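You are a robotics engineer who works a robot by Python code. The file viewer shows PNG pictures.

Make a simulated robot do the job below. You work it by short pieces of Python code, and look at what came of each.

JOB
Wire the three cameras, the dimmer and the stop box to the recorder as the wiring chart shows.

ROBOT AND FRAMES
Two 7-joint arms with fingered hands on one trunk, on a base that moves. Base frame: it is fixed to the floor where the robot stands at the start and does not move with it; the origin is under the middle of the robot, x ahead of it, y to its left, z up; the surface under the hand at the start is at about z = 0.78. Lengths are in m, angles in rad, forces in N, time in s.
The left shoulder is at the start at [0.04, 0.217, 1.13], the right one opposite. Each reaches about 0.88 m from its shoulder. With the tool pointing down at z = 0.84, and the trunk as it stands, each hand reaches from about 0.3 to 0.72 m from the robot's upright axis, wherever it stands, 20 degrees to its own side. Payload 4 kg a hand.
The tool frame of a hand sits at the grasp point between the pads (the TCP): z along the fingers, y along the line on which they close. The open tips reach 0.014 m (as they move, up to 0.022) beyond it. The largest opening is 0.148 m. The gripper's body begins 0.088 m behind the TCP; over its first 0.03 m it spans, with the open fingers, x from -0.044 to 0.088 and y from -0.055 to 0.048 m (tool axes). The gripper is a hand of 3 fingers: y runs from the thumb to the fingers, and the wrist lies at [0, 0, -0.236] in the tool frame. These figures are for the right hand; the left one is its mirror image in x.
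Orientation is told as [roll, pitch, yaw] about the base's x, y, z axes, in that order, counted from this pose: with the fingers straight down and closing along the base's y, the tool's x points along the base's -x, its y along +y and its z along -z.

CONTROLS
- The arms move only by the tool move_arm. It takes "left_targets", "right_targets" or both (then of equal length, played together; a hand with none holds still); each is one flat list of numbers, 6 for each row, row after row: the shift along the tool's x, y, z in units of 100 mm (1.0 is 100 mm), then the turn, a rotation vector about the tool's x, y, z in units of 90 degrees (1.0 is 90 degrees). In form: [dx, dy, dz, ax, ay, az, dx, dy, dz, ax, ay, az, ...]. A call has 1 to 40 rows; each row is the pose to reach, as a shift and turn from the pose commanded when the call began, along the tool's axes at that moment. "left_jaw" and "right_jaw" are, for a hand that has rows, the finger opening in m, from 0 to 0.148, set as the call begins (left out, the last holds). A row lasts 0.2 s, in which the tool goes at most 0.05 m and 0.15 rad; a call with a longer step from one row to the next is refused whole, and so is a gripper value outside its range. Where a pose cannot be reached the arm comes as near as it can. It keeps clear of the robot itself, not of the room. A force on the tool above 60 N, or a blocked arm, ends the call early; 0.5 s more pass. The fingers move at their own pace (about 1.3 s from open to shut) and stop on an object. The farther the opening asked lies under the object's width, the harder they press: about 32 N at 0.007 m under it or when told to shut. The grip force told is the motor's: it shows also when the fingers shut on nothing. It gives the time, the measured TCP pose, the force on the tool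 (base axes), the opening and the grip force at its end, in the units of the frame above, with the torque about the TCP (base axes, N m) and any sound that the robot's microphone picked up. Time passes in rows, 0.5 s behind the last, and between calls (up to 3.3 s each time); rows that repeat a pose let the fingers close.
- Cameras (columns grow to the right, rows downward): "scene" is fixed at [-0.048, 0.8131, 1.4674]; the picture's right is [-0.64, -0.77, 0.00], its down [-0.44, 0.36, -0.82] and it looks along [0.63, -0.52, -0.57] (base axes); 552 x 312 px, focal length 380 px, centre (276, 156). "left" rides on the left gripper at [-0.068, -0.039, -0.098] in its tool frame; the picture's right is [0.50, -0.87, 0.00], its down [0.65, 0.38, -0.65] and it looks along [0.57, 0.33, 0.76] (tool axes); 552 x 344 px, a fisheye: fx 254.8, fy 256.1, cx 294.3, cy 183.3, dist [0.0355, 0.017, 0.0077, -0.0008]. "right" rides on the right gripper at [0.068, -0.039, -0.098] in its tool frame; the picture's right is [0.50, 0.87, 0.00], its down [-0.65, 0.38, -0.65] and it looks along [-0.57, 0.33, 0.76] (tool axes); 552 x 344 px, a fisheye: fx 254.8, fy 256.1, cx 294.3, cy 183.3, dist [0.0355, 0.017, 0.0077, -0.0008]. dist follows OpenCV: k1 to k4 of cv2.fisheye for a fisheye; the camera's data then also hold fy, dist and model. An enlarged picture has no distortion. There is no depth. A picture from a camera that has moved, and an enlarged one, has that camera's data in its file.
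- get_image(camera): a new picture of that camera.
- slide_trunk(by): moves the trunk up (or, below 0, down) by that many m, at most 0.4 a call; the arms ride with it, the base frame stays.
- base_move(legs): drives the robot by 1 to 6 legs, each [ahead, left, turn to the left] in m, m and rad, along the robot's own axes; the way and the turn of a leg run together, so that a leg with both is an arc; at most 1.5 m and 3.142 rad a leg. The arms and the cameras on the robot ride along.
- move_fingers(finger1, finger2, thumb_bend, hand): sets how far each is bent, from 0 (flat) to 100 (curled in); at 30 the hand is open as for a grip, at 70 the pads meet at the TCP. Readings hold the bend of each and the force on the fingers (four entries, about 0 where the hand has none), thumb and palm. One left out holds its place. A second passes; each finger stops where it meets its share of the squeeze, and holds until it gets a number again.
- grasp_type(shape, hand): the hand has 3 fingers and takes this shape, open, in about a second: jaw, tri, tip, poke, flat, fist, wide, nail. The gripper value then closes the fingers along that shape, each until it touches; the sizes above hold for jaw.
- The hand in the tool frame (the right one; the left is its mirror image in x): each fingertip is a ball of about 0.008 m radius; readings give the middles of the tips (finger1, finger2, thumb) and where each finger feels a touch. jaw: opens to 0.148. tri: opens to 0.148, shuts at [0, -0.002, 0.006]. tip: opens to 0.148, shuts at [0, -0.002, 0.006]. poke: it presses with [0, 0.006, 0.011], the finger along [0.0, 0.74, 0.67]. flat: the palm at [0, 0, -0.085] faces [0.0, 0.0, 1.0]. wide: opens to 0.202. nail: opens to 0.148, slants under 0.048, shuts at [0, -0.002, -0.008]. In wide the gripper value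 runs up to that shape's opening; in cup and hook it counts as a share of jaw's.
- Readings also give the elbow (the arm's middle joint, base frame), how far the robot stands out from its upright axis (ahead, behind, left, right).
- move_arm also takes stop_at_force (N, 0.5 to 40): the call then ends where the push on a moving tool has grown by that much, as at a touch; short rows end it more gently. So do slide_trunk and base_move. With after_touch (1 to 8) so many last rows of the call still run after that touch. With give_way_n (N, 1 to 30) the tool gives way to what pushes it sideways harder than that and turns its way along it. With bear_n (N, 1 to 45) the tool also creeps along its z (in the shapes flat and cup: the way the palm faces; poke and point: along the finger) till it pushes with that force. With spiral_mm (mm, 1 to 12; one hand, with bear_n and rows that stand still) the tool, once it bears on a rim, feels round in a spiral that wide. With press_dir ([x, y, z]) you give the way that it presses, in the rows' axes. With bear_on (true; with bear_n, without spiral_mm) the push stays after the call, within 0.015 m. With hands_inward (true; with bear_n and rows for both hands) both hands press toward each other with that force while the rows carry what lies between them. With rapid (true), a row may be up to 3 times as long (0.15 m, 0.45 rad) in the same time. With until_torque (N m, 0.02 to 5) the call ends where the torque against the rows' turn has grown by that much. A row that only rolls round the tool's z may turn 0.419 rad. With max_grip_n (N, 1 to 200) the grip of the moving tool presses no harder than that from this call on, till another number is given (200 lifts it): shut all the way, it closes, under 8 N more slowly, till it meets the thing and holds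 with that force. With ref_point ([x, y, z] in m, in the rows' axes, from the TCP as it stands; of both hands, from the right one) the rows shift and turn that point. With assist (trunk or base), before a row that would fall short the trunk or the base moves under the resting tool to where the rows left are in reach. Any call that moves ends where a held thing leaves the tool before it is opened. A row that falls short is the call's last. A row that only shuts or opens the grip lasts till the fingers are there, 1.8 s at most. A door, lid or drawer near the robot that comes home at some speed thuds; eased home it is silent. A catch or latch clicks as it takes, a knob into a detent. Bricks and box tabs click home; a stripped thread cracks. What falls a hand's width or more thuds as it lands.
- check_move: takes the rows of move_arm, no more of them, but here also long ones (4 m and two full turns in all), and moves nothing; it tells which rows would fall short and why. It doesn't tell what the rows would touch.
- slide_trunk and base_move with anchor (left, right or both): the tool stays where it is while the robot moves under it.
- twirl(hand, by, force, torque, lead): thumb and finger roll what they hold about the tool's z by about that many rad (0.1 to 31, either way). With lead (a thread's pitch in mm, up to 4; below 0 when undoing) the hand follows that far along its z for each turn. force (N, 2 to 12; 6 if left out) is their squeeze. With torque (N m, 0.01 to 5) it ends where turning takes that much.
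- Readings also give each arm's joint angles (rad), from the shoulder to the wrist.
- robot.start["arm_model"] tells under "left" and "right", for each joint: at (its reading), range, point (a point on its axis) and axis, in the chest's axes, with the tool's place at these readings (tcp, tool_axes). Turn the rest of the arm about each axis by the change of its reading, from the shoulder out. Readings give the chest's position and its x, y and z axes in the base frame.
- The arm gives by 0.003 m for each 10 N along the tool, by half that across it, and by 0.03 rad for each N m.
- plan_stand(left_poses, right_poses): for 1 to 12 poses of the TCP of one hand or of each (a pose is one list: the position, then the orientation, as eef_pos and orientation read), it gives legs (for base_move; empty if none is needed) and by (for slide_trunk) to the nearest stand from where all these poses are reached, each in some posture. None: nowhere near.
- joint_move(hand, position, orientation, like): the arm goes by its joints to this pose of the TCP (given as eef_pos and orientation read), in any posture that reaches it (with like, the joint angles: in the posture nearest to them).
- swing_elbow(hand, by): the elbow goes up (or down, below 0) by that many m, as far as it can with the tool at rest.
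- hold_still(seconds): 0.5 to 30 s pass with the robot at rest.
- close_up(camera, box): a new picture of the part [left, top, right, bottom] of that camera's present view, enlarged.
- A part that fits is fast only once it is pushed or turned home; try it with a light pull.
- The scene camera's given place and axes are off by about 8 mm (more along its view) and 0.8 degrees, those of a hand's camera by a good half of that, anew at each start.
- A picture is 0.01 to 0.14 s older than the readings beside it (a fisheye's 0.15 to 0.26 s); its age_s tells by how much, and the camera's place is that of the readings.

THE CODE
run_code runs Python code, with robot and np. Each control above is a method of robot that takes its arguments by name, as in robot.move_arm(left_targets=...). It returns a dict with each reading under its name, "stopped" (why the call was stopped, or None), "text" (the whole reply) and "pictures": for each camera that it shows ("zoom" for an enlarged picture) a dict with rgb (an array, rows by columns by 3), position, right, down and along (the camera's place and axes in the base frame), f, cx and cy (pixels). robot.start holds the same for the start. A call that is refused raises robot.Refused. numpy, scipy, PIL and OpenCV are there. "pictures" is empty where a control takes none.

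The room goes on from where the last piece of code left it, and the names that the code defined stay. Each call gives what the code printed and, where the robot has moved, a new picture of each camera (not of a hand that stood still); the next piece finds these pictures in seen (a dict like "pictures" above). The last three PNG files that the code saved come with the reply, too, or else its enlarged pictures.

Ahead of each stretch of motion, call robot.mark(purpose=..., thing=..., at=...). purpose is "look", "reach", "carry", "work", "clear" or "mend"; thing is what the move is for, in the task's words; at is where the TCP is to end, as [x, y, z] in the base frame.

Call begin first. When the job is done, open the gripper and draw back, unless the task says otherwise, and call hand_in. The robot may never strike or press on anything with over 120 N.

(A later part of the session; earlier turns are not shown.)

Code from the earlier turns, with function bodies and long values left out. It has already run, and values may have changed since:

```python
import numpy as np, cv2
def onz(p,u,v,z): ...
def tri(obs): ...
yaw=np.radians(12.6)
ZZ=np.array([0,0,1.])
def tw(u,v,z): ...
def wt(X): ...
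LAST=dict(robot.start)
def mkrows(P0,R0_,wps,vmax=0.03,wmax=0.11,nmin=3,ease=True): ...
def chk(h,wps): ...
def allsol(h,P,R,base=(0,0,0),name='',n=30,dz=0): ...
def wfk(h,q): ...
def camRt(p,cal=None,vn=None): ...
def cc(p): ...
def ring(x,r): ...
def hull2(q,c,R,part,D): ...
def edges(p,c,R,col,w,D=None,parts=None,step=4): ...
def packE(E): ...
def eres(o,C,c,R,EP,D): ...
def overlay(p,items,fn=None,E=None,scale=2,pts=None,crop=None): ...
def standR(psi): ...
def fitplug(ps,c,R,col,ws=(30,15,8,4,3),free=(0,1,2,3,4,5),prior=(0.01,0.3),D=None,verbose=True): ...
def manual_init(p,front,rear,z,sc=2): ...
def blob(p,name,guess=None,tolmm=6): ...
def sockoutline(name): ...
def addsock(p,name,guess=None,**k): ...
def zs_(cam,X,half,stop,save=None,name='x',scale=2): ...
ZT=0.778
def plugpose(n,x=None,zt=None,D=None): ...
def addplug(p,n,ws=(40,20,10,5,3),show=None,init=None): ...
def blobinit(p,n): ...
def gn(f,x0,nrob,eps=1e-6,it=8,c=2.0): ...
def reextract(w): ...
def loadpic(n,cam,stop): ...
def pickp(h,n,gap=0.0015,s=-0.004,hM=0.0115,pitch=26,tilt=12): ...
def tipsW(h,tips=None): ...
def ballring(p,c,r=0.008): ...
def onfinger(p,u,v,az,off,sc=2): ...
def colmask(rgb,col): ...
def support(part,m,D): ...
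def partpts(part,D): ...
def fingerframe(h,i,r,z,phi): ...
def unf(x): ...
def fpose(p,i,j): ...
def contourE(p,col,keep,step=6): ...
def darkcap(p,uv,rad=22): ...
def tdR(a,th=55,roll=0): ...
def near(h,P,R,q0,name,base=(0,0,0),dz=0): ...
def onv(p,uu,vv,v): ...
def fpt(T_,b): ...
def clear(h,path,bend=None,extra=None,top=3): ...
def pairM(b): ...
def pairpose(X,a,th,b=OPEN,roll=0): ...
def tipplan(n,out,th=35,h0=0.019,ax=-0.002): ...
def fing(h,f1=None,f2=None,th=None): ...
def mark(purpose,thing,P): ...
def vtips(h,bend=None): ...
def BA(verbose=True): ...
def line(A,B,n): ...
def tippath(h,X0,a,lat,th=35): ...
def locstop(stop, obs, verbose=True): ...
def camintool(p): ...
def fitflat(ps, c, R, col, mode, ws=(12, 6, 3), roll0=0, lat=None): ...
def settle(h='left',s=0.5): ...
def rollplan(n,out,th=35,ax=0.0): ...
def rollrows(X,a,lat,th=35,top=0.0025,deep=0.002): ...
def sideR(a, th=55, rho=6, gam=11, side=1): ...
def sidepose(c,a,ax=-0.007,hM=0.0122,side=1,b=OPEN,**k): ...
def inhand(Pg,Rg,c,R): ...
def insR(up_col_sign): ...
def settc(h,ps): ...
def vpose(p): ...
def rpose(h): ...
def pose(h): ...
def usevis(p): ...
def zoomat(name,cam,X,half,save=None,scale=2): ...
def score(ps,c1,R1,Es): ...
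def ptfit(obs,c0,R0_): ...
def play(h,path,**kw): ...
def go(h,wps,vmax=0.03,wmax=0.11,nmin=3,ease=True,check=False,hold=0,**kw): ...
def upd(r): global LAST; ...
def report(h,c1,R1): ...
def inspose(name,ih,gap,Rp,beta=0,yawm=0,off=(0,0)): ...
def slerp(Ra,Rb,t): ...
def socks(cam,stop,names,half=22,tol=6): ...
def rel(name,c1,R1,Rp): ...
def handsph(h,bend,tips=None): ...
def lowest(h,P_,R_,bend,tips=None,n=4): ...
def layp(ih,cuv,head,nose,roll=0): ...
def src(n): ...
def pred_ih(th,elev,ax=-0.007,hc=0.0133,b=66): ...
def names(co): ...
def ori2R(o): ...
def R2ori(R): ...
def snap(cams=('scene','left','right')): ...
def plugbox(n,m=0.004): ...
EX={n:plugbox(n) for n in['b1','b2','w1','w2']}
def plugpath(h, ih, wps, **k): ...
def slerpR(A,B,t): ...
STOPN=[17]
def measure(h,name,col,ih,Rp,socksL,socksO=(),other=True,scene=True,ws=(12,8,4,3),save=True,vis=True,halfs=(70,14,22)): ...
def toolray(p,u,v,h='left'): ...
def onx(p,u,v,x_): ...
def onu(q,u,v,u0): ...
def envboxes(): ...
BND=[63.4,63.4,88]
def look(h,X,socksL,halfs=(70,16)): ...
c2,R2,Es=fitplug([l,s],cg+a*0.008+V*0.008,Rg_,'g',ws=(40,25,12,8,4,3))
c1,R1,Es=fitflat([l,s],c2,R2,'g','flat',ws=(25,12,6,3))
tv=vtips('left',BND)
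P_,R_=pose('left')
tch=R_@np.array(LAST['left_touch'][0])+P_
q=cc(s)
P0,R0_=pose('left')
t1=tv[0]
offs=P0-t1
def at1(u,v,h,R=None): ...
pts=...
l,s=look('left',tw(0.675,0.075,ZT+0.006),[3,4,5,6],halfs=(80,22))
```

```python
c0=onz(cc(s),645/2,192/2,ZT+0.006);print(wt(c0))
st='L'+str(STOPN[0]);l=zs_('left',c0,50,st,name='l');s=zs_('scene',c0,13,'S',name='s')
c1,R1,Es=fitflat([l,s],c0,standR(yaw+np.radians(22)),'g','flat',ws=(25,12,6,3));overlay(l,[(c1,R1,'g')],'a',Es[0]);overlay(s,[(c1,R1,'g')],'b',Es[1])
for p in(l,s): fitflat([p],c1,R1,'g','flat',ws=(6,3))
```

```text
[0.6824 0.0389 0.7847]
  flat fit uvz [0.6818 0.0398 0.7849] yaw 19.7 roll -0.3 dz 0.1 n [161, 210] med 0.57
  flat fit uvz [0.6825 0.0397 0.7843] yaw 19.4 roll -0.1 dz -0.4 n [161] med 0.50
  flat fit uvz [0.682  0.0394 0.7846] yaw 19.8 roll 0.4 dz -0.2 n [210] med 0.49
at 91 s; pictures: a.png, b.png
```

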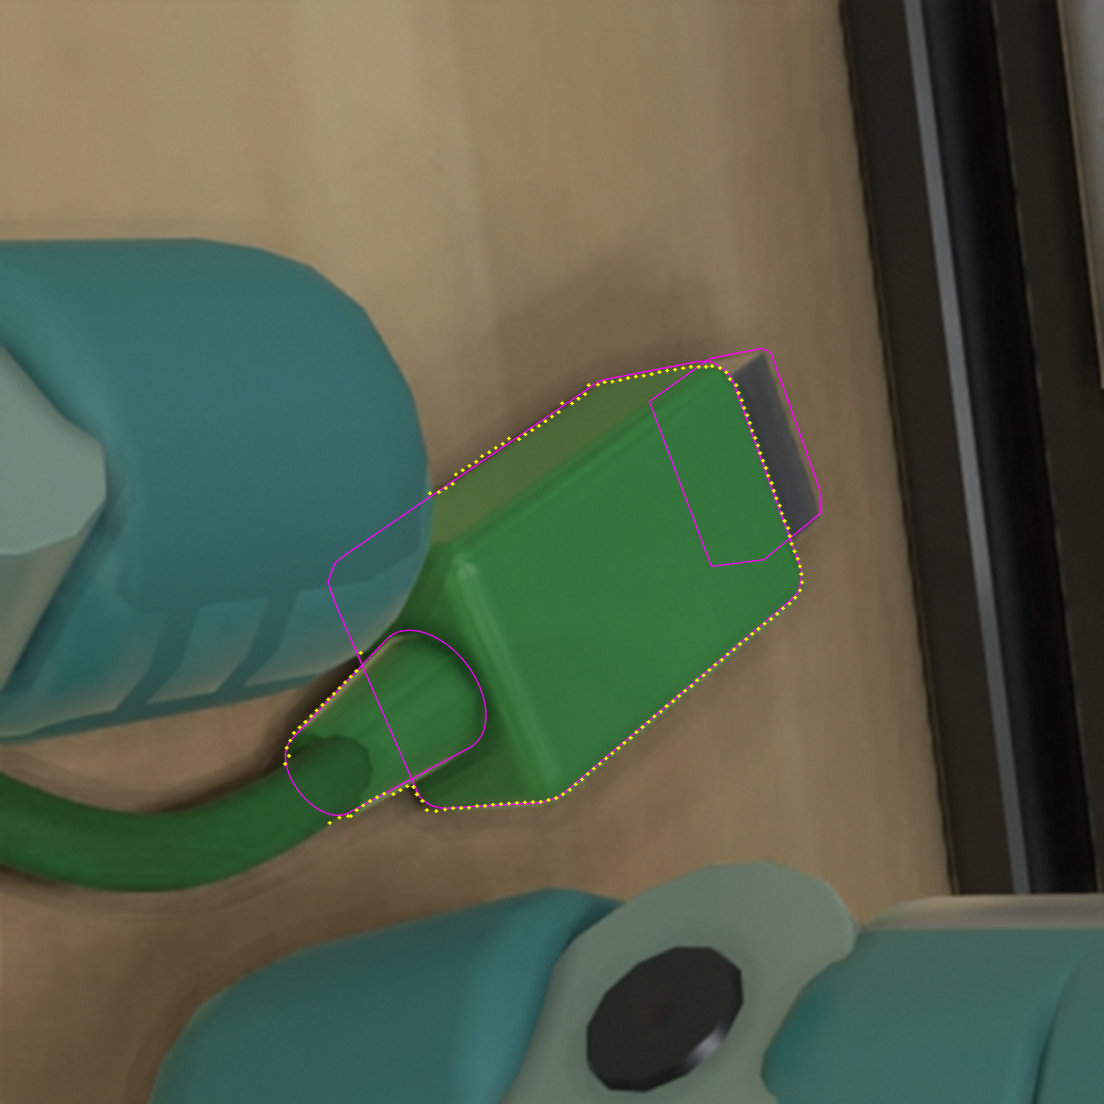

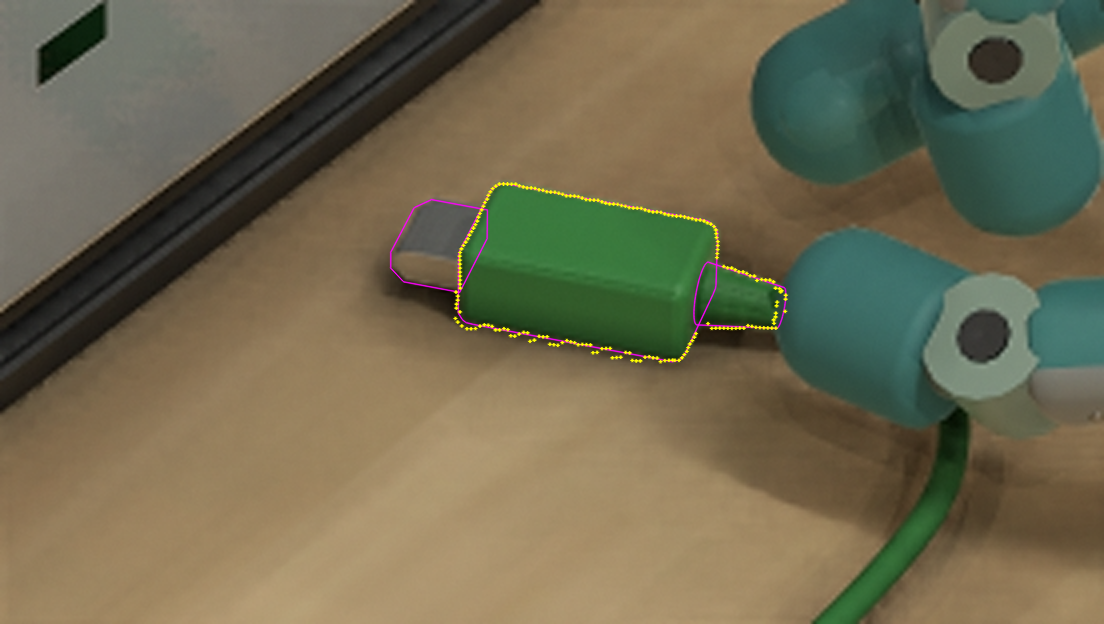

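```python
usevis(l)
cg,Rg_=c1.copy(),R1.copy();a=Rg_[:,0].copy();a[2]=0;a/=np.linalg.norm(a)
BND=[62,62,88]
G=sidepose(cg,a,ax=-0.0075,hM=0.0103,b=62,th=62,rho=0,gam=0)
wps=[(G[0]-a*0.003+ZZ*0.014,G[1]),(G[0]+ZZ*0.005,G[1]),G]
path=mkrows(*pose('left'),wps,vmax=0.008,wmax=0.09);clear('left',path,BND,EX,3)
mark('reach','green lead plug for port 6',G[0])
r=play('left',path);print(LAST['left_touch'])
if r['stopped'] is None and max(LAST['left_finger forces'])<1.0:
    fing('left',68.5,68.5);print(LAST['left_touch'])
```

```text
visual-read tcp mm [-0.3 -0.3 -0.7] [0.05 0.23 0.02]
   clearance mm: [('table', np.float64(0.3), 'f1tip', 6), ('b1', np.float64(16.6), 'body', 6), ('b2', np.float64(20.0), 'body', 6)]
t 93.1 stopped None | uvz [0.6734 0.0379 0.8061] F(uvz) [-0.4 -0.3  0.5] T [ 0.01  0.02 -0.02] w 0.0172 gf 0.1
   q [0.888, 0.351, -1.213, 1.595, 0.572, -2.115, -0.866] elb [0.385 0.233 0.914] bend [62.0, 62.0, 90.0] ff [0.1, 0.1, 0.0, 0.0, 0.0, 0.1] tips [[-0.0197, 0.0121, 0.0062], [0.019, 0.0113, 0.0063], [0.0008, 0.0189, -0.0166]]
   > left joints allow a turn about the tool's z of: [2.793, -2.967]
   err mm(uvz) [-0.6  0.7  1.2] deg [-0.07 -0.04 -0.19] rows 7
[[-0.012, 0.0096, 0.0093], None, None]
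t 94.5 stopped None | uvz [0.6745 0.039  0.8076] F(uvz) [2.1 0.  2.9] T [-0.   -0.05  0.02] w 0.0146 gf 9.7
   q [0.89, 0.351, -1.211, 1.595, 0.571, -2.117, -0.866] elb [0.387 0.231 0.914] bend [67.0, 67.0, 93.0] ff [8.6, 9.5, 0.0, 0.0, 0.0, 0.0] tips [[-0.0126, 0.0067, 0.0062], [0.0113, 0.0073, 0.0062], [0.0001, 0.0193, -0.0179]]
[[-0.0075, 0.0102, 0.0139], [0.0086, 0.0102, 0.0144], None]
at 95 s; pictures: scene, left
```

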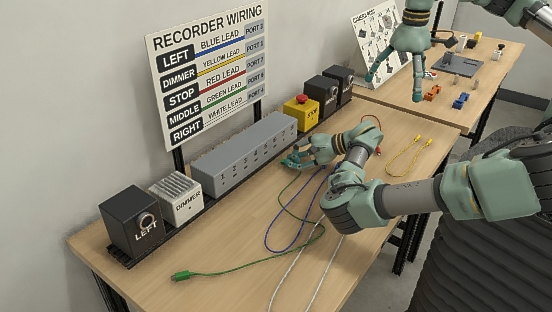

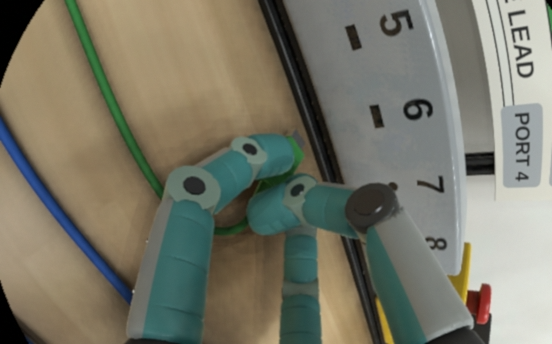

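```python
l,s=look('left',cg,[3,4,5,6,7])
usevis(l)
c2,R2,Es=fitplug([l,s],cg,Rg_,'g',ws=(30,20,12,8,4,3));overlay(l,[(c2,R2,'g')],'a',Es[0]);overlay(s,[(c2,R2,'g')],'b',Es[1])
print(wt(c2),np.degrees(np.arctan2(R2[1,0],R2[0,0])-yaw),R2.round(3));ih=report('left',c2,R2)
```

```text
s 5 [ 28.7 -50.3]  s 6 [ 27.8 -33.3]  s 7 None
POSE [0.6737 0.0367 0.8041] read [0.6745 0.0388 0.8076] vis [0.6735 0.0379 0.8061]
  visual-read tcp mm [-1.  -1.  -1.5] [-0.41  0.3   0.21]
  fit n [68, 45] med px 0.69 sd(mm,deg) [0.16 0.24 0.26 0.95 0.94 0.79]
[0.6851 0.0421 0.7858] 22.152136316249315 [[ 0.808  0.588  0.021]
 [ 0.58  -0.802  0.143]
 [ 0.101 -0.104 -0.989]]
in hand mm [-0.  12.1 20.6] axis [-0.041 -0.56   0.827] thick [-0.109  0.825  0.554]
touch in plug [array([-4.2, -8.2, -4.4]), array([-4.4,  7.9, -5.9]), None]
at 95 s; pictures: a.png, b.png
```

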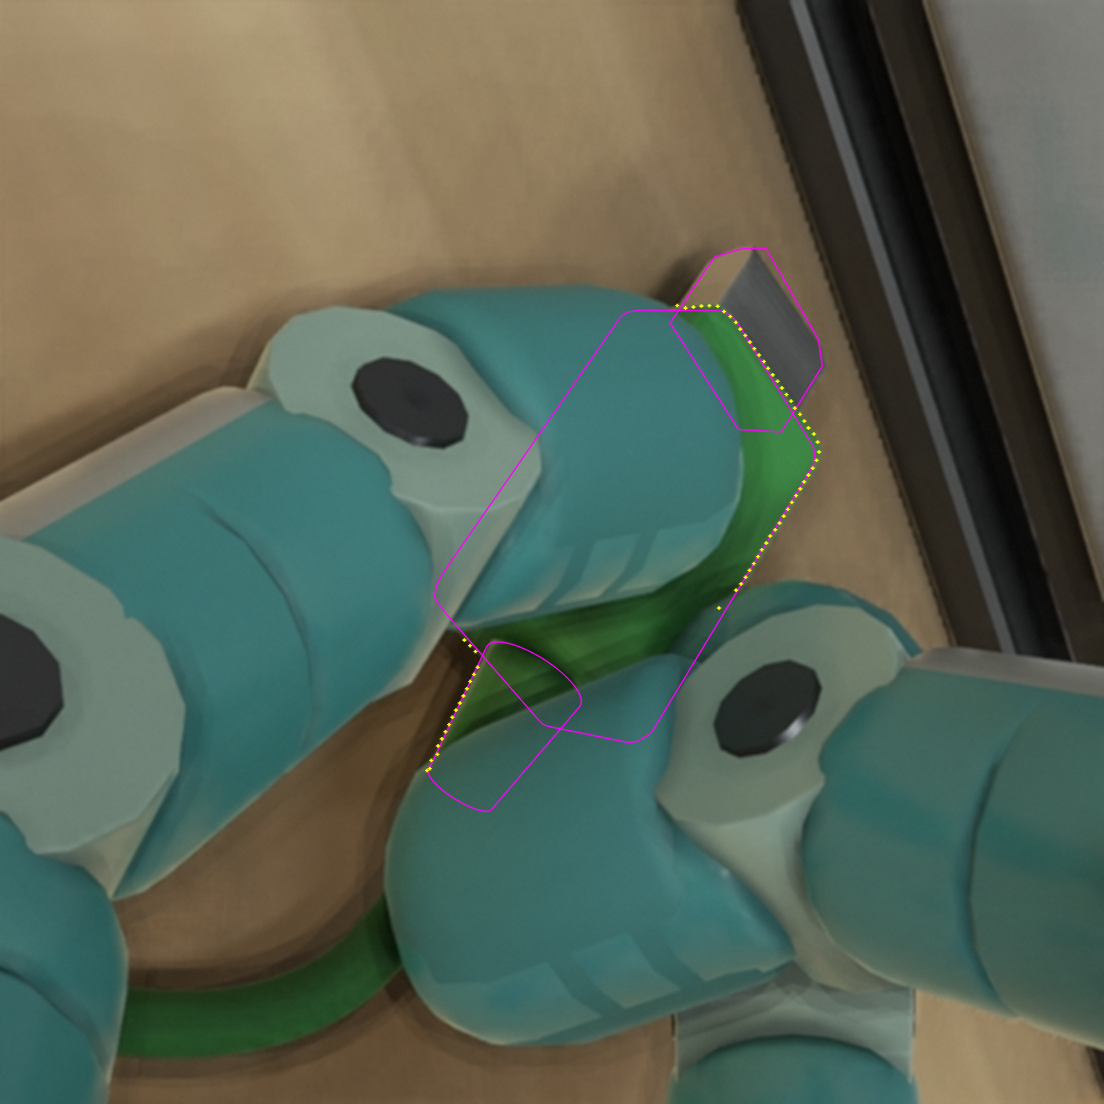

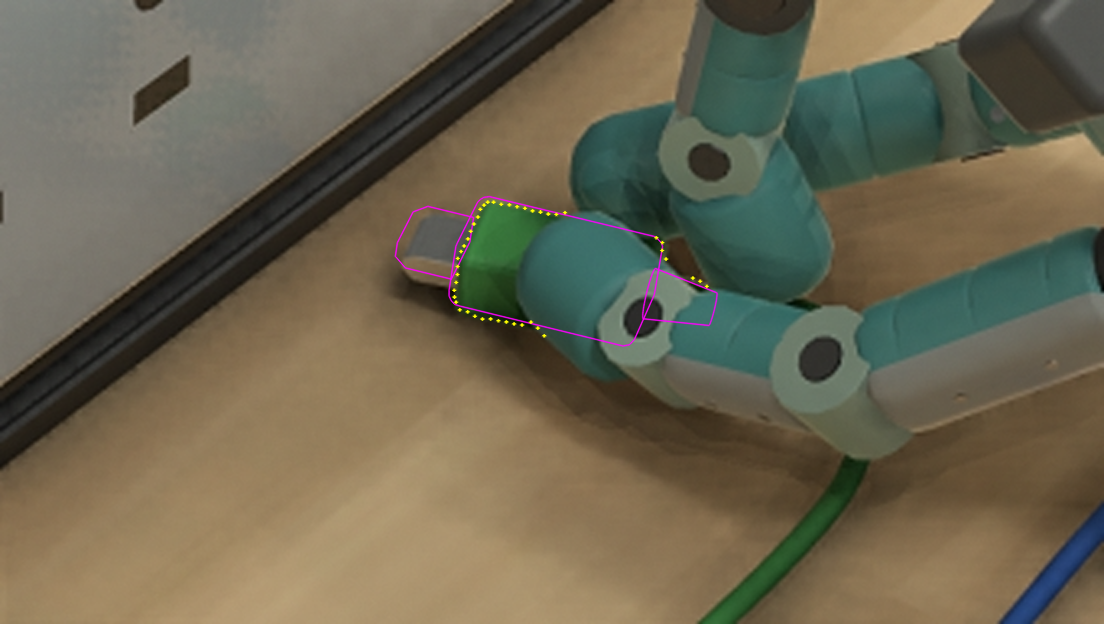

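```python
X1,res=tri([(cc(l),588/2,445/2),(cc(s),584/2,280/2)]);print(wt(X1),(X1[2]-ZT)*1000,res,'in plug',R2.T@(X1-c2)*1000)
P_,R_=pose('left');print('tool',R_.T@(X1-P_)*1000)
S_=[R_@c_+P_ for n,c_,r in handsph('left',[66,66,88],LAST['left_fingertips']) if n.endswith('tip')]
print([( (t_[2]-ZT)*1000).round(1) for t_ in S_],[(R2.T@(t_-c2)*1000).round(1) for t_ in S_])
tch=[R_@np.array(t_)+P_ for t_ in LAST['left_touch'][:2]]
overlay(l,[(c2,R2,'g')],'a',pts=[ballring(l,t_,0.010) for t_ in S_[:2]]+tch);overlay(s,[(c2,R2,'g')],'b',pts=[ballring(s,t_,0.010) for t_ in S_[:2]]+tch)
rr=zs_('right',c2,24,'R'+str(STOPN[0]),name='r',save='c')
```

```text
[0.6724 0.0529 0.7965] 17.90033860678708 [0.0006918820802120512, 0.0006918820802121315] in plug [ -6.6107 -15.8756  -9.8319]
tool [-14.4765   6.5897   8.1544]
[np.float64(15.9), np.float64(15.0), np.float64(23.9)] [array([ -7.6, -17.5,  -7.7]), array([ -9.5,  14.3, -10.3]), array([-36.5,  -3.6, -20.2])]
at 95 s; pictures: a.png, b.png, c.png
```

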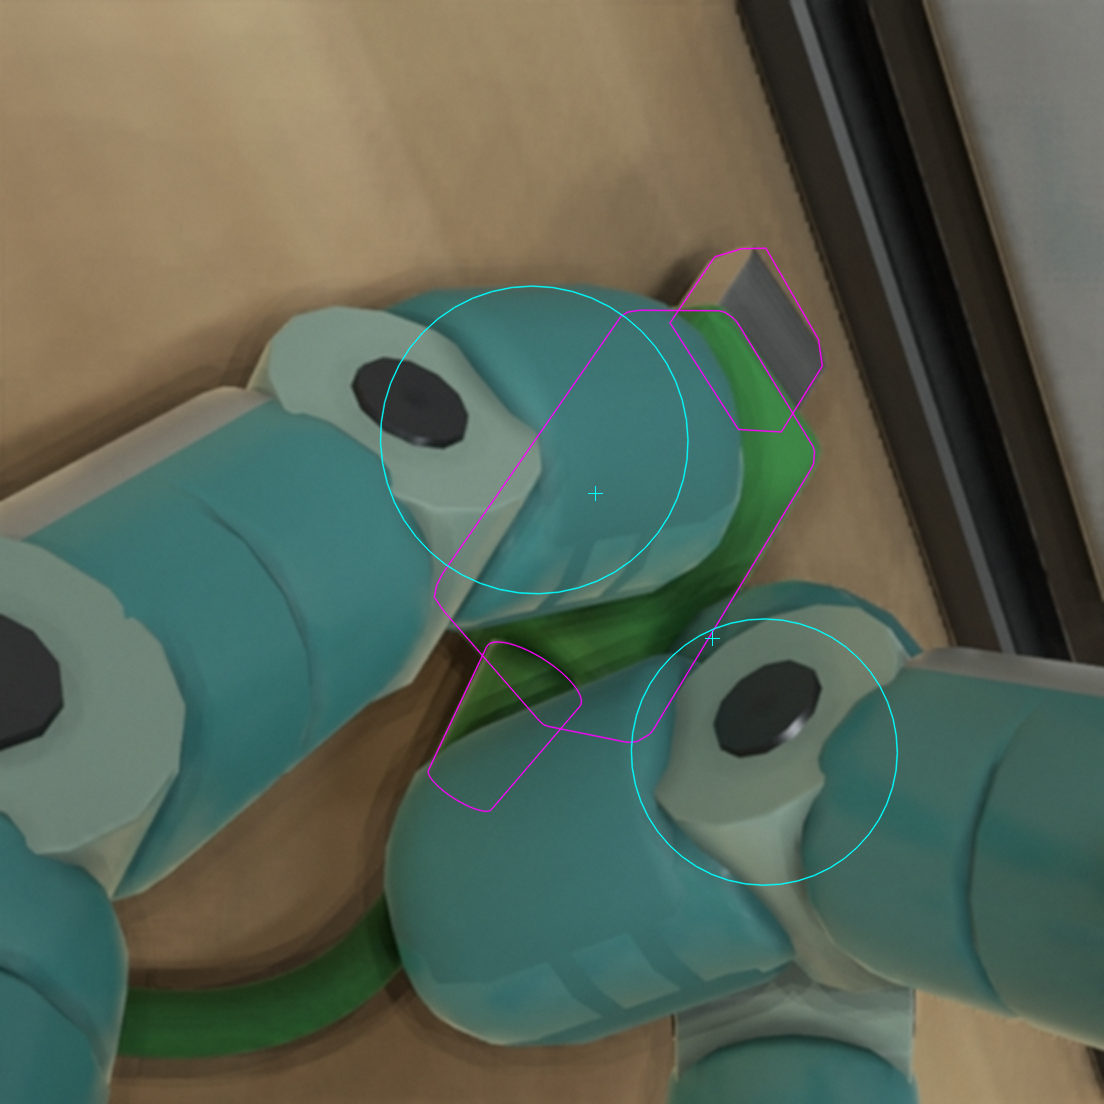

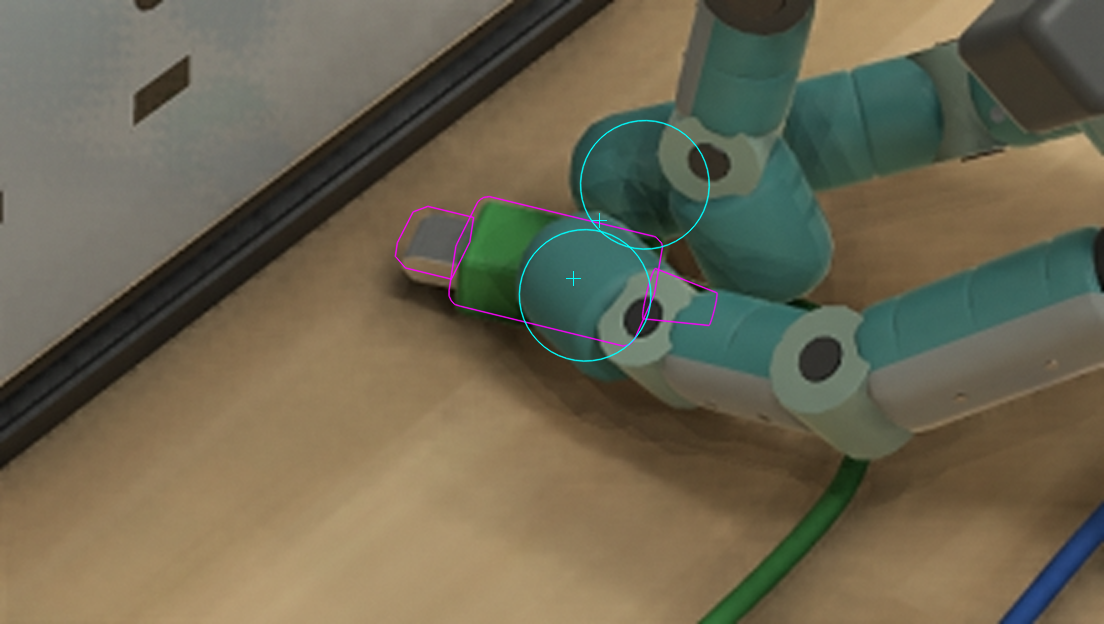

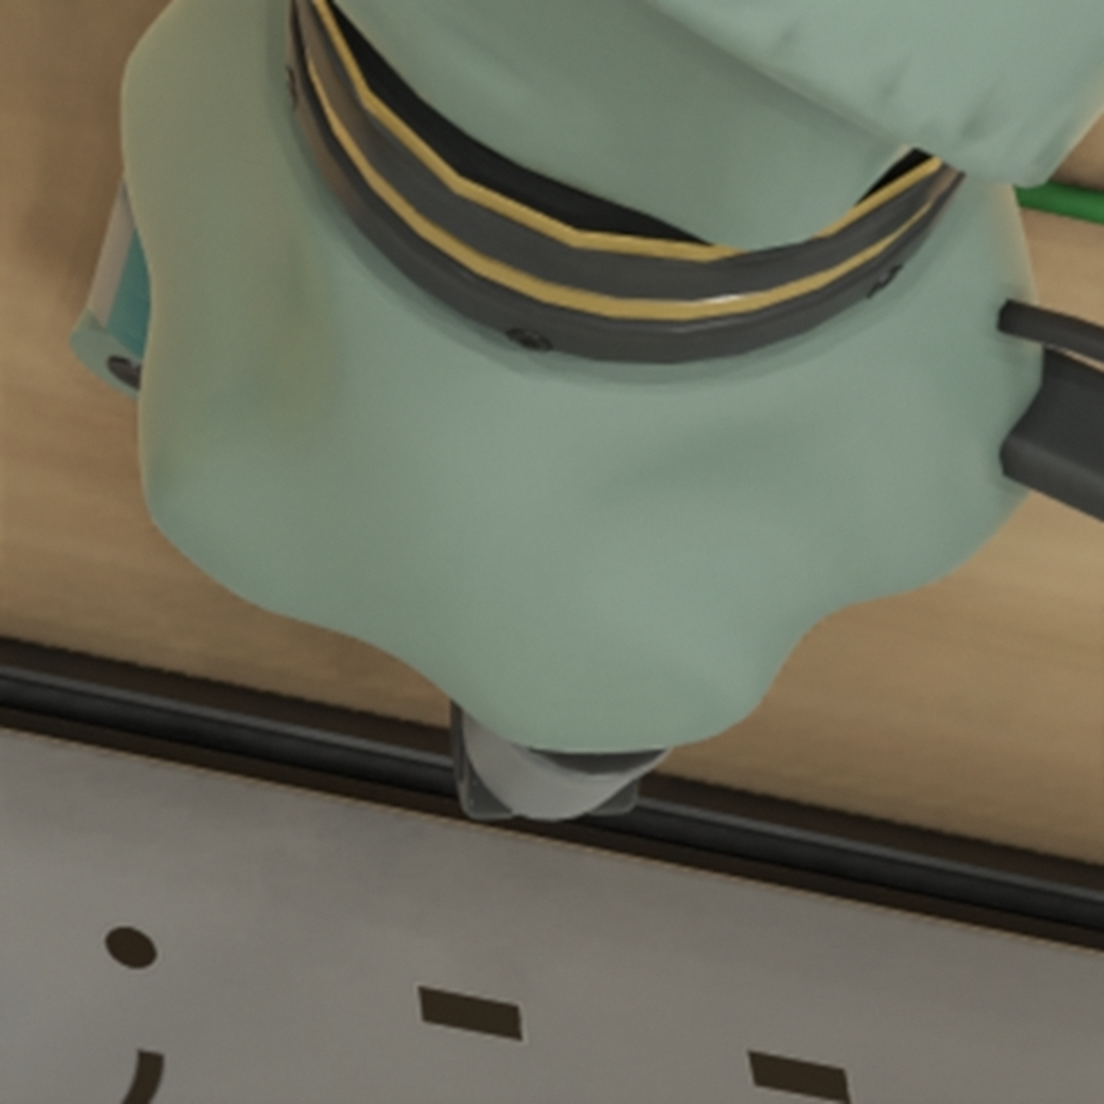

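```python
r=settle('left',1.5);print(wt(np.array(LAST['left_mean force'])),LAST['left_touch'])
l2=zs_('left',cg,70,'L'+str(STOPN[0]),name='l2',save='a')
```

```text
t 96.0 stopped None | uvz [0.6746 0.0389 0.8077] F(uvz) [ 1.9 -0.2  2.5] T [ 0.05 -0.03  0.02] w 0.016 gf 9.2
   q [0.89, 0.351, -1.211, 1.595, 0.571, -2.117, -0.866] elb [0.387 0.231 0.914] bend [67.0, 67.0, 89.0] ff [8.7, 9.5, 0.0, 0.0, 0.0, 0.1] tips [[-0.0126, 0.0067, 0.0062], [0.0113, 0.0073, 0.0062], [-0.0009, 0.0195, -0.0194]]
[1.326 0.597 3.74 ] [[-0.0076, 0.0109, 0.0142], [0.0091, 0.0114, 0.0135], None]
at 96 s; pictures: scene, a.png
```

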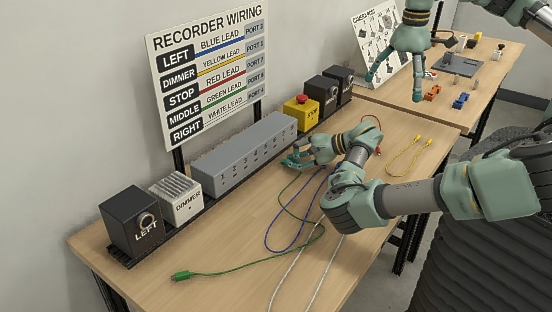

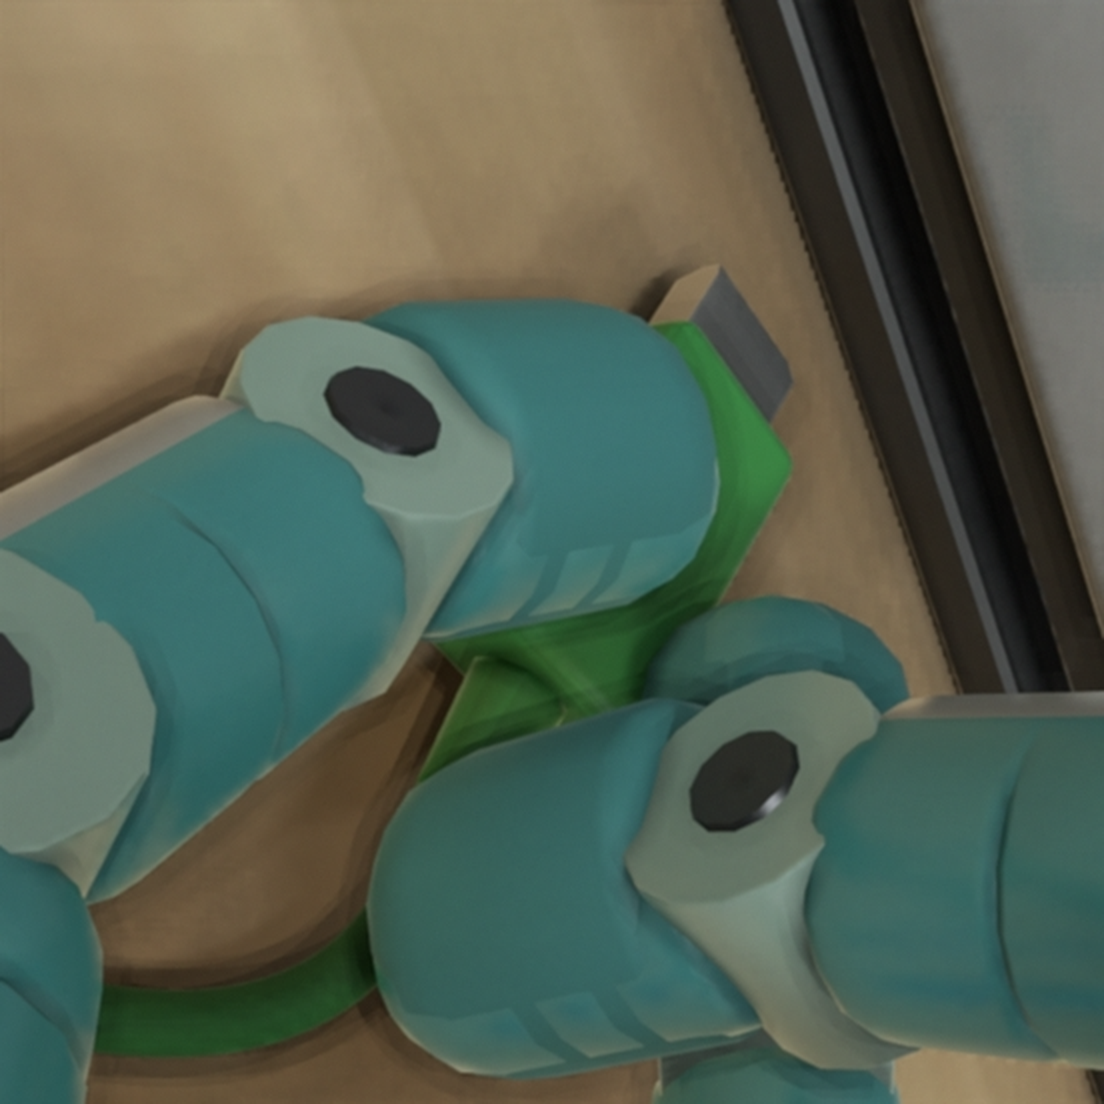

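```python
mark('mend','green lead plug, gripped lower on its sides',pose('left')[0]-ZZ*0.004)
fing('left',62.8,62.8);print(LAST['left_touch'])
l,s=look('left',cg,[5,6]);usevis(l)
c1,R1,Es=fitflat([l,s],c2,R2,'g','flat',ws=(16,8,4))
print([(R1.T@(t_-c1)*1000).round(1) for t_ in vtips('left',[62.8,62.8,88])]);lowest('left',*pose('left'),[62.8,62.8,88])
overlay(l,[(c1,R1,'g')],'a',Es[0],pts=[ballring(l,t_,0.010) for t_ in vtips('left',[62.8,62.8,88])[:2]]);overlay(s,[(c1,R1,'g')],'b',Es[1],pts=[ballring(s,t_,0.010) for t_ in vtips('left',[62.8,62.8,88])[:2]])
```

```text
t 97.0 stopped None | uvz [0.674  0.0375 0.8056] F(uvz) [-0.4 -0.1  0.5] T [-0.02  0.04  0.  ] w 0.0171 gf 0.0
   q [0.888, 0.351, -1.213, 1.595, 0.572, -2.115, -0.866] elb [0.384 0.231 0.913] bend [62.0, 62.0, 90.0] ff [0.0, 0.1, 0.0, 0.1, 0.1, 0.0] tips [[-0.0204, 0.0119, 0.0049], [0.0204, 0.0114, 0.0061], [0.0003, 0.019, -0.0177]]
[[-0.0076, 0.0109, 0.0142], [0.0091, 0.0114, 0.0135], None]
  s 5 [  7.9 -10. ]  s 6 [ 8.8 -1.9]
POSE [0.674  0.0375 0.8056] read [0.674  0.0375 0.8056] vis [0.6731 0.0376 0.8048]
  visual-read tcp mm [-0.9  0.1 -0.8] [ 0.04  0.01 -0.02]
  flat fit uvz [0.6847 0.042  0.7872] yaw 16.4 roll -0.7 dz 2.6 n [109, 121] med 1.95
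[array([-12.3, -20.1,  -3.4]), array([-9.7, 21.8, -2.9]), array([-38.4,   2.7, -13.8])]
   over table mm [(1.8, 'f1tip'), (1.8, 'f2tip'), (3.1, 'f1dist'), (3.1, 'f2dist')]
at 97 s; pictures: scene, a.png, b.png
```

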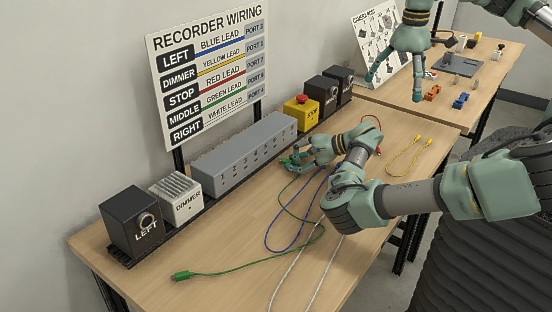

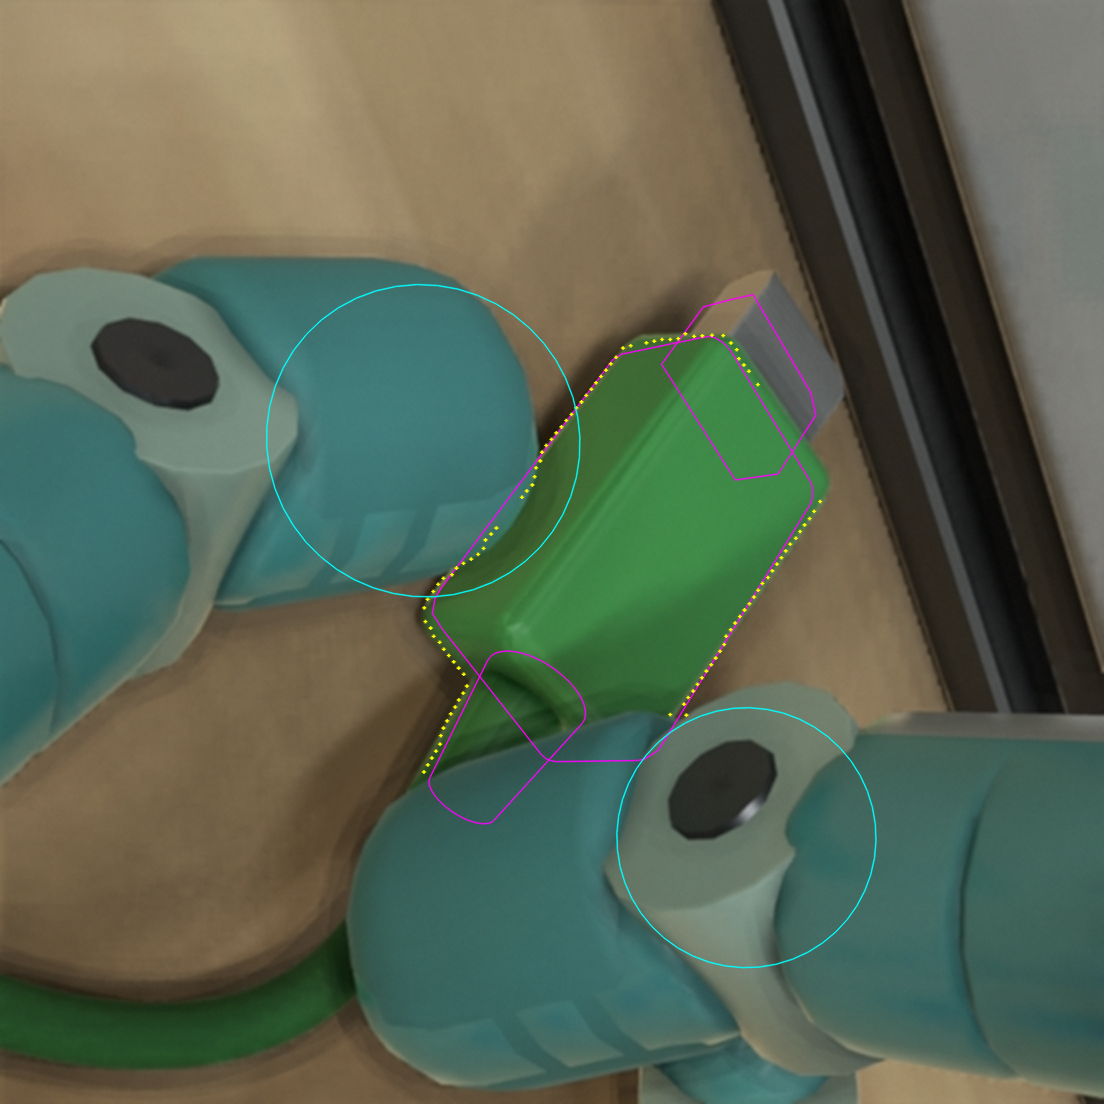

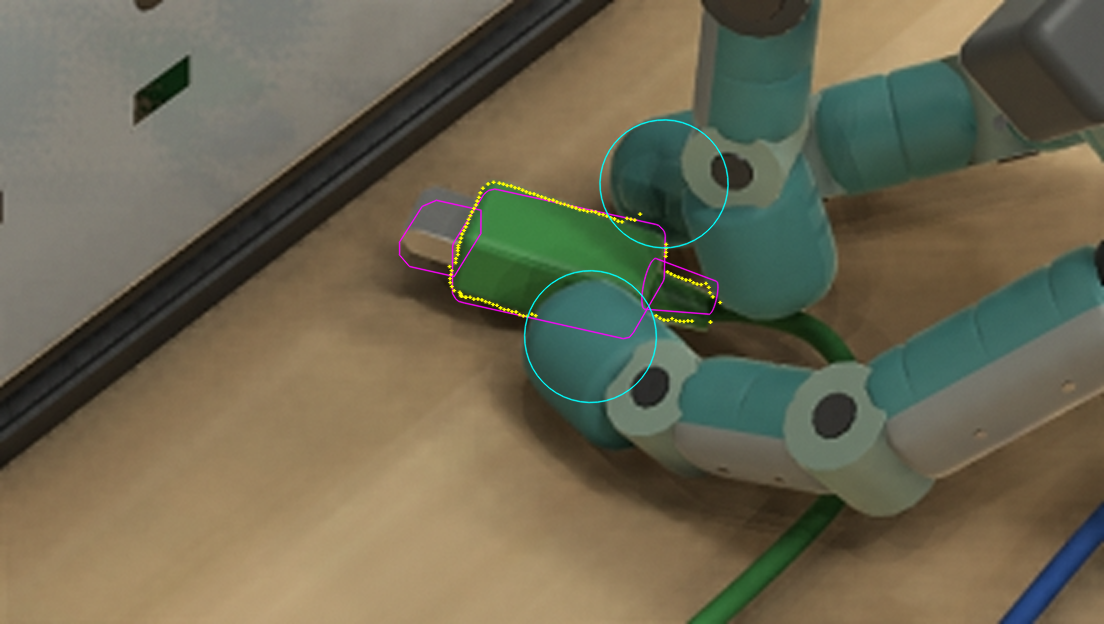

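```python
X1,res=tri([(cc(l),515/2,925/2),(cc(s),770/2,252/2)]);P_,R_=pose('left');print(wt(X1),(X1[2]-ZT)*1000,res,'tool',R_.T@(X1-P_)*1000)
X1,res=tri([(cc(l),385/2,420/2),(cc(s),592/2,345/2)]);print('f1',wt(X1),(X1[2]-ZT)*1000,res,'tool',R_.T@(X1-P_)*1000)
c2,R2,Es=fitplug([l,s],c1,R1,'g',ws=(20,12,8,4,3));print(wt(c2),R2.round(3))
overlay(l,[(c2,R2,'g')],'a',Es[0]);overlay(s,[(c2,R2,'g')],'b',Es[1])
print(l.get('age_s'),s.get('age_s'))
```

```text
[0.6536 0.0299 0.796 ] 17.467817384867246 [8.766821304094545e-05, 8.766821304106068e-05] tool [  0.6397  17.665  -14.3042]
f1 [0.6648 0.0604 0.791 ] 12.434556942098162 [0.00024695202143093644, 0.00024695202143099765] tool [-24.2381  12.2494   6.5158]
  fit n [131, 64] med px 0.35 sd(mm,deg) [0.05 0.07 0.08 0.46 0.32 0.26]
[0.6847 0.042  0.7873] [[ 0.8    0.585  0.131]
 [ 0.566 -0.809  0.156]
 [ 0.198 -0.051 -0.979]]
0.216 0.087
at 97 s; pictures: a.png, b.png
```

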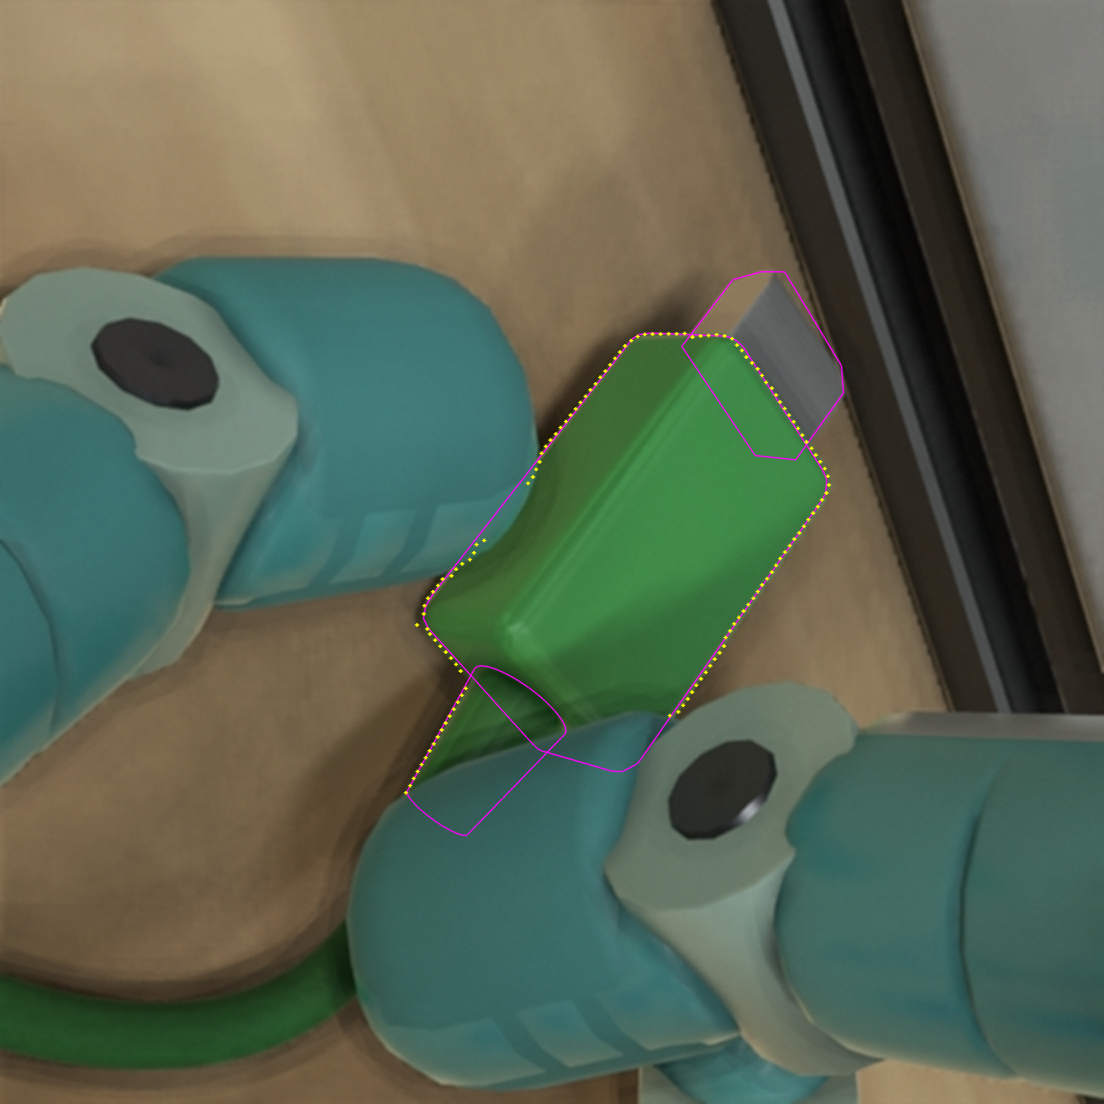

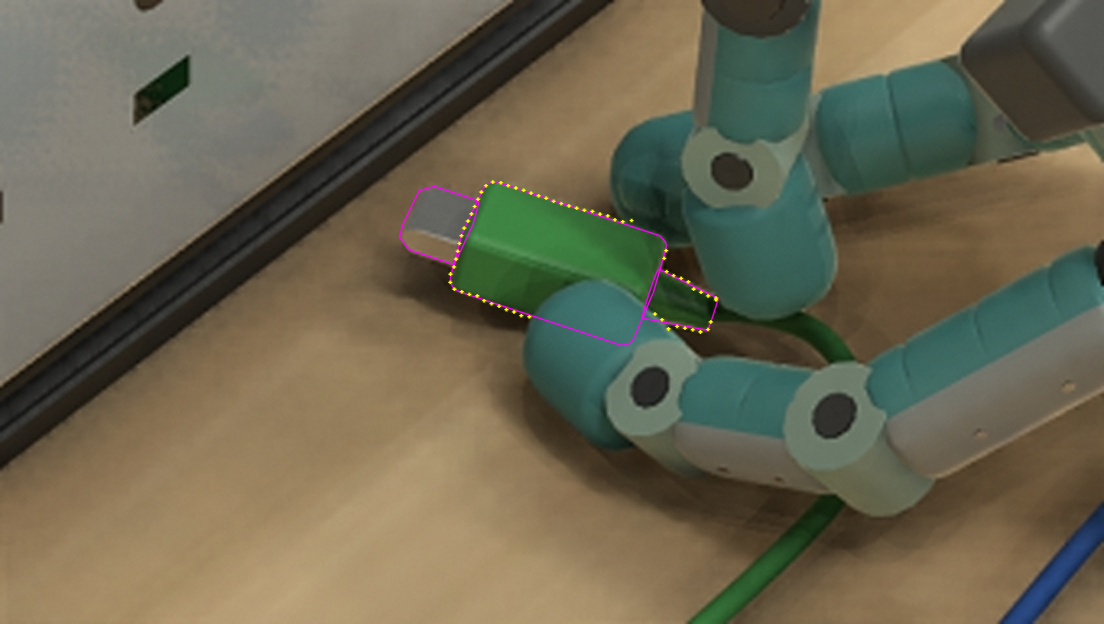

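```python
fing('left',63.4,63.4,100)
cg,Rg_=c2.copy(),R2.copy();a=Rg_[:,0].copy();a[2]=0;a/=np.linalg.norm(a)
G=sidepose(cg,a,ax=-0.0075,hM=0.0075,b=63.2,th=63,rho=0,gam=0)
P0,R0_=pose('left');print(wt(G[0]-P0)*1000)
W1=(G[0]+ZZ*0.0045,G[1])
r=play('left',line((P0,R0_),W1,2)+line(W1,G,7),stop_at_force=3);print(LAST['left_touch'])
```

```text
t 98.0 stopped None | uvz [0.674  0.0376 0.8057] F(uvz) [-0.4 -1.5  0.2] T [0.   0.02 0.  ] w 0.0361 gf 0.0
   q [0.888, 0.351, -1.213, 1.595, 0.572, -2.115, -0.866] elb [0.384 0.231 0.913] bend [63.0, 63.0, 100.0] ff [0.0, 0.0, 0.1, 0.1, 0.0, 0.0] tips [[-0.0176, 0.0096, 0.006], [0.0181, 0.0091, 0.0064], [-0.0003, 0.0293, -0.0374]]
[ 2.9316  0.8849 -4.661 ]
t 100.2 stopped None | uvz [0.6789 0.0395 0.8022] F(uvz) [-1.  -0.6  2.3] T [-0.02  0.06  0.  ] w 0.0363 gf 0.1
   q [0.887, 0.332, -1.216, 1.552, 0.548, -2.117, -0.848] elb [0.383 0.228 0.912] bend [63.0, 63.0, 100.0] ff [0.0, 0.4, 0.0, 0.0, 0.1, 0.0] tips [[-0.0176, 0.0096, 0.006], [0.0181, 0.0091, 0.0064], [0.0002, 0.0292, -0.0394]]
   > left joints allow a turn about the tool's z of: [2.793, -2.967]
   err mm(uvz) [1.9 1.  1.2] deg [ 0.01 -0.12  0.36] rows 9
[None, [0.0316, 0.0261, -0.0041], None]
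at 100 s; pictures: scene, left
```

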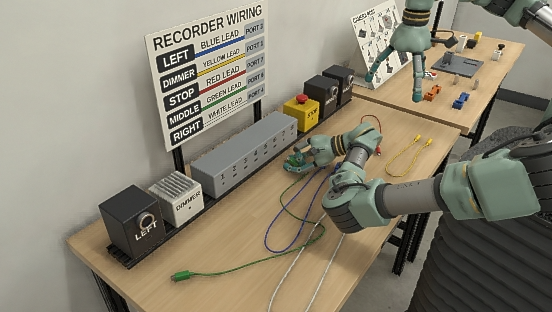

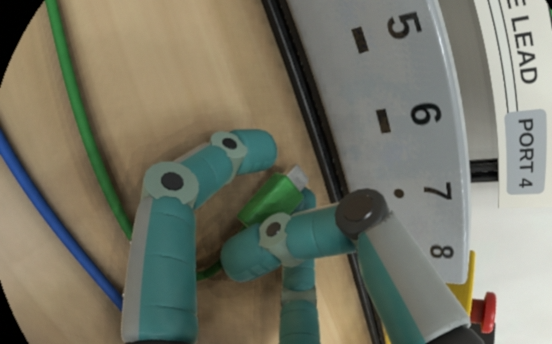

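```python
l,s=look('left',cg,[5,6]);usevis(l)
c2,R2,Es=fitplug([l,s],cg,Rg_,'g',ws=(25,12,8,4,3));print(wt(c2),R2.round(3))
tv=vtips('left',[63.2,63.2,88]);print([(R2.T@(t_-c2)*1000).round(1) for t_ in tv]);lowest('left',*pose('left'),[63.2,63.2,88])
overlay(l,[(c2,R2,'g')],'a',Es[0],pts=[ballring(l,t_,0.010) for t_ in tv[:2]]);overlay(s,[(c2,R2,'g')],'b',Es[1],pts=[ballring(s,t_,0.010) for t_ in tv[:2]])
```

```text
s 5 [-15.6   5. ]  s 6 [-15.7  -1.1]
POSE [0.676  0.0385 0.8002] read [0.6789 0.0395 0.8022] vis [0.6772 0.0394 0.8004]
  visual-read tcp mm [-1.7 -0.1 -1.8] [ 0.11  0.29 -0.11]
  fit n [28, 21] med px 1.23 sd(mm,deg) [0.19 0.38 0.15 1.19 0.32 0.66]
[0.6689 0.0474 0.7992] [[ 0.826  0.435 -0.358]
 [ 0.562 -0.68   0.471]
 [-0.038 -0.59  -0.806]]
[array([ 7.1, -0.7, 16.1]), array([ 7.7, 32.2, -7.8]), array([-20.8,  11. ,  -3.2])]
   over table mm [(-2.4, 'f2tip'), (-2.2, 'f1tip'), (-1.4, 'f2dist'), (-1.2, 'f1dist')]
at 101 s; pictures: a.png, b.png
```

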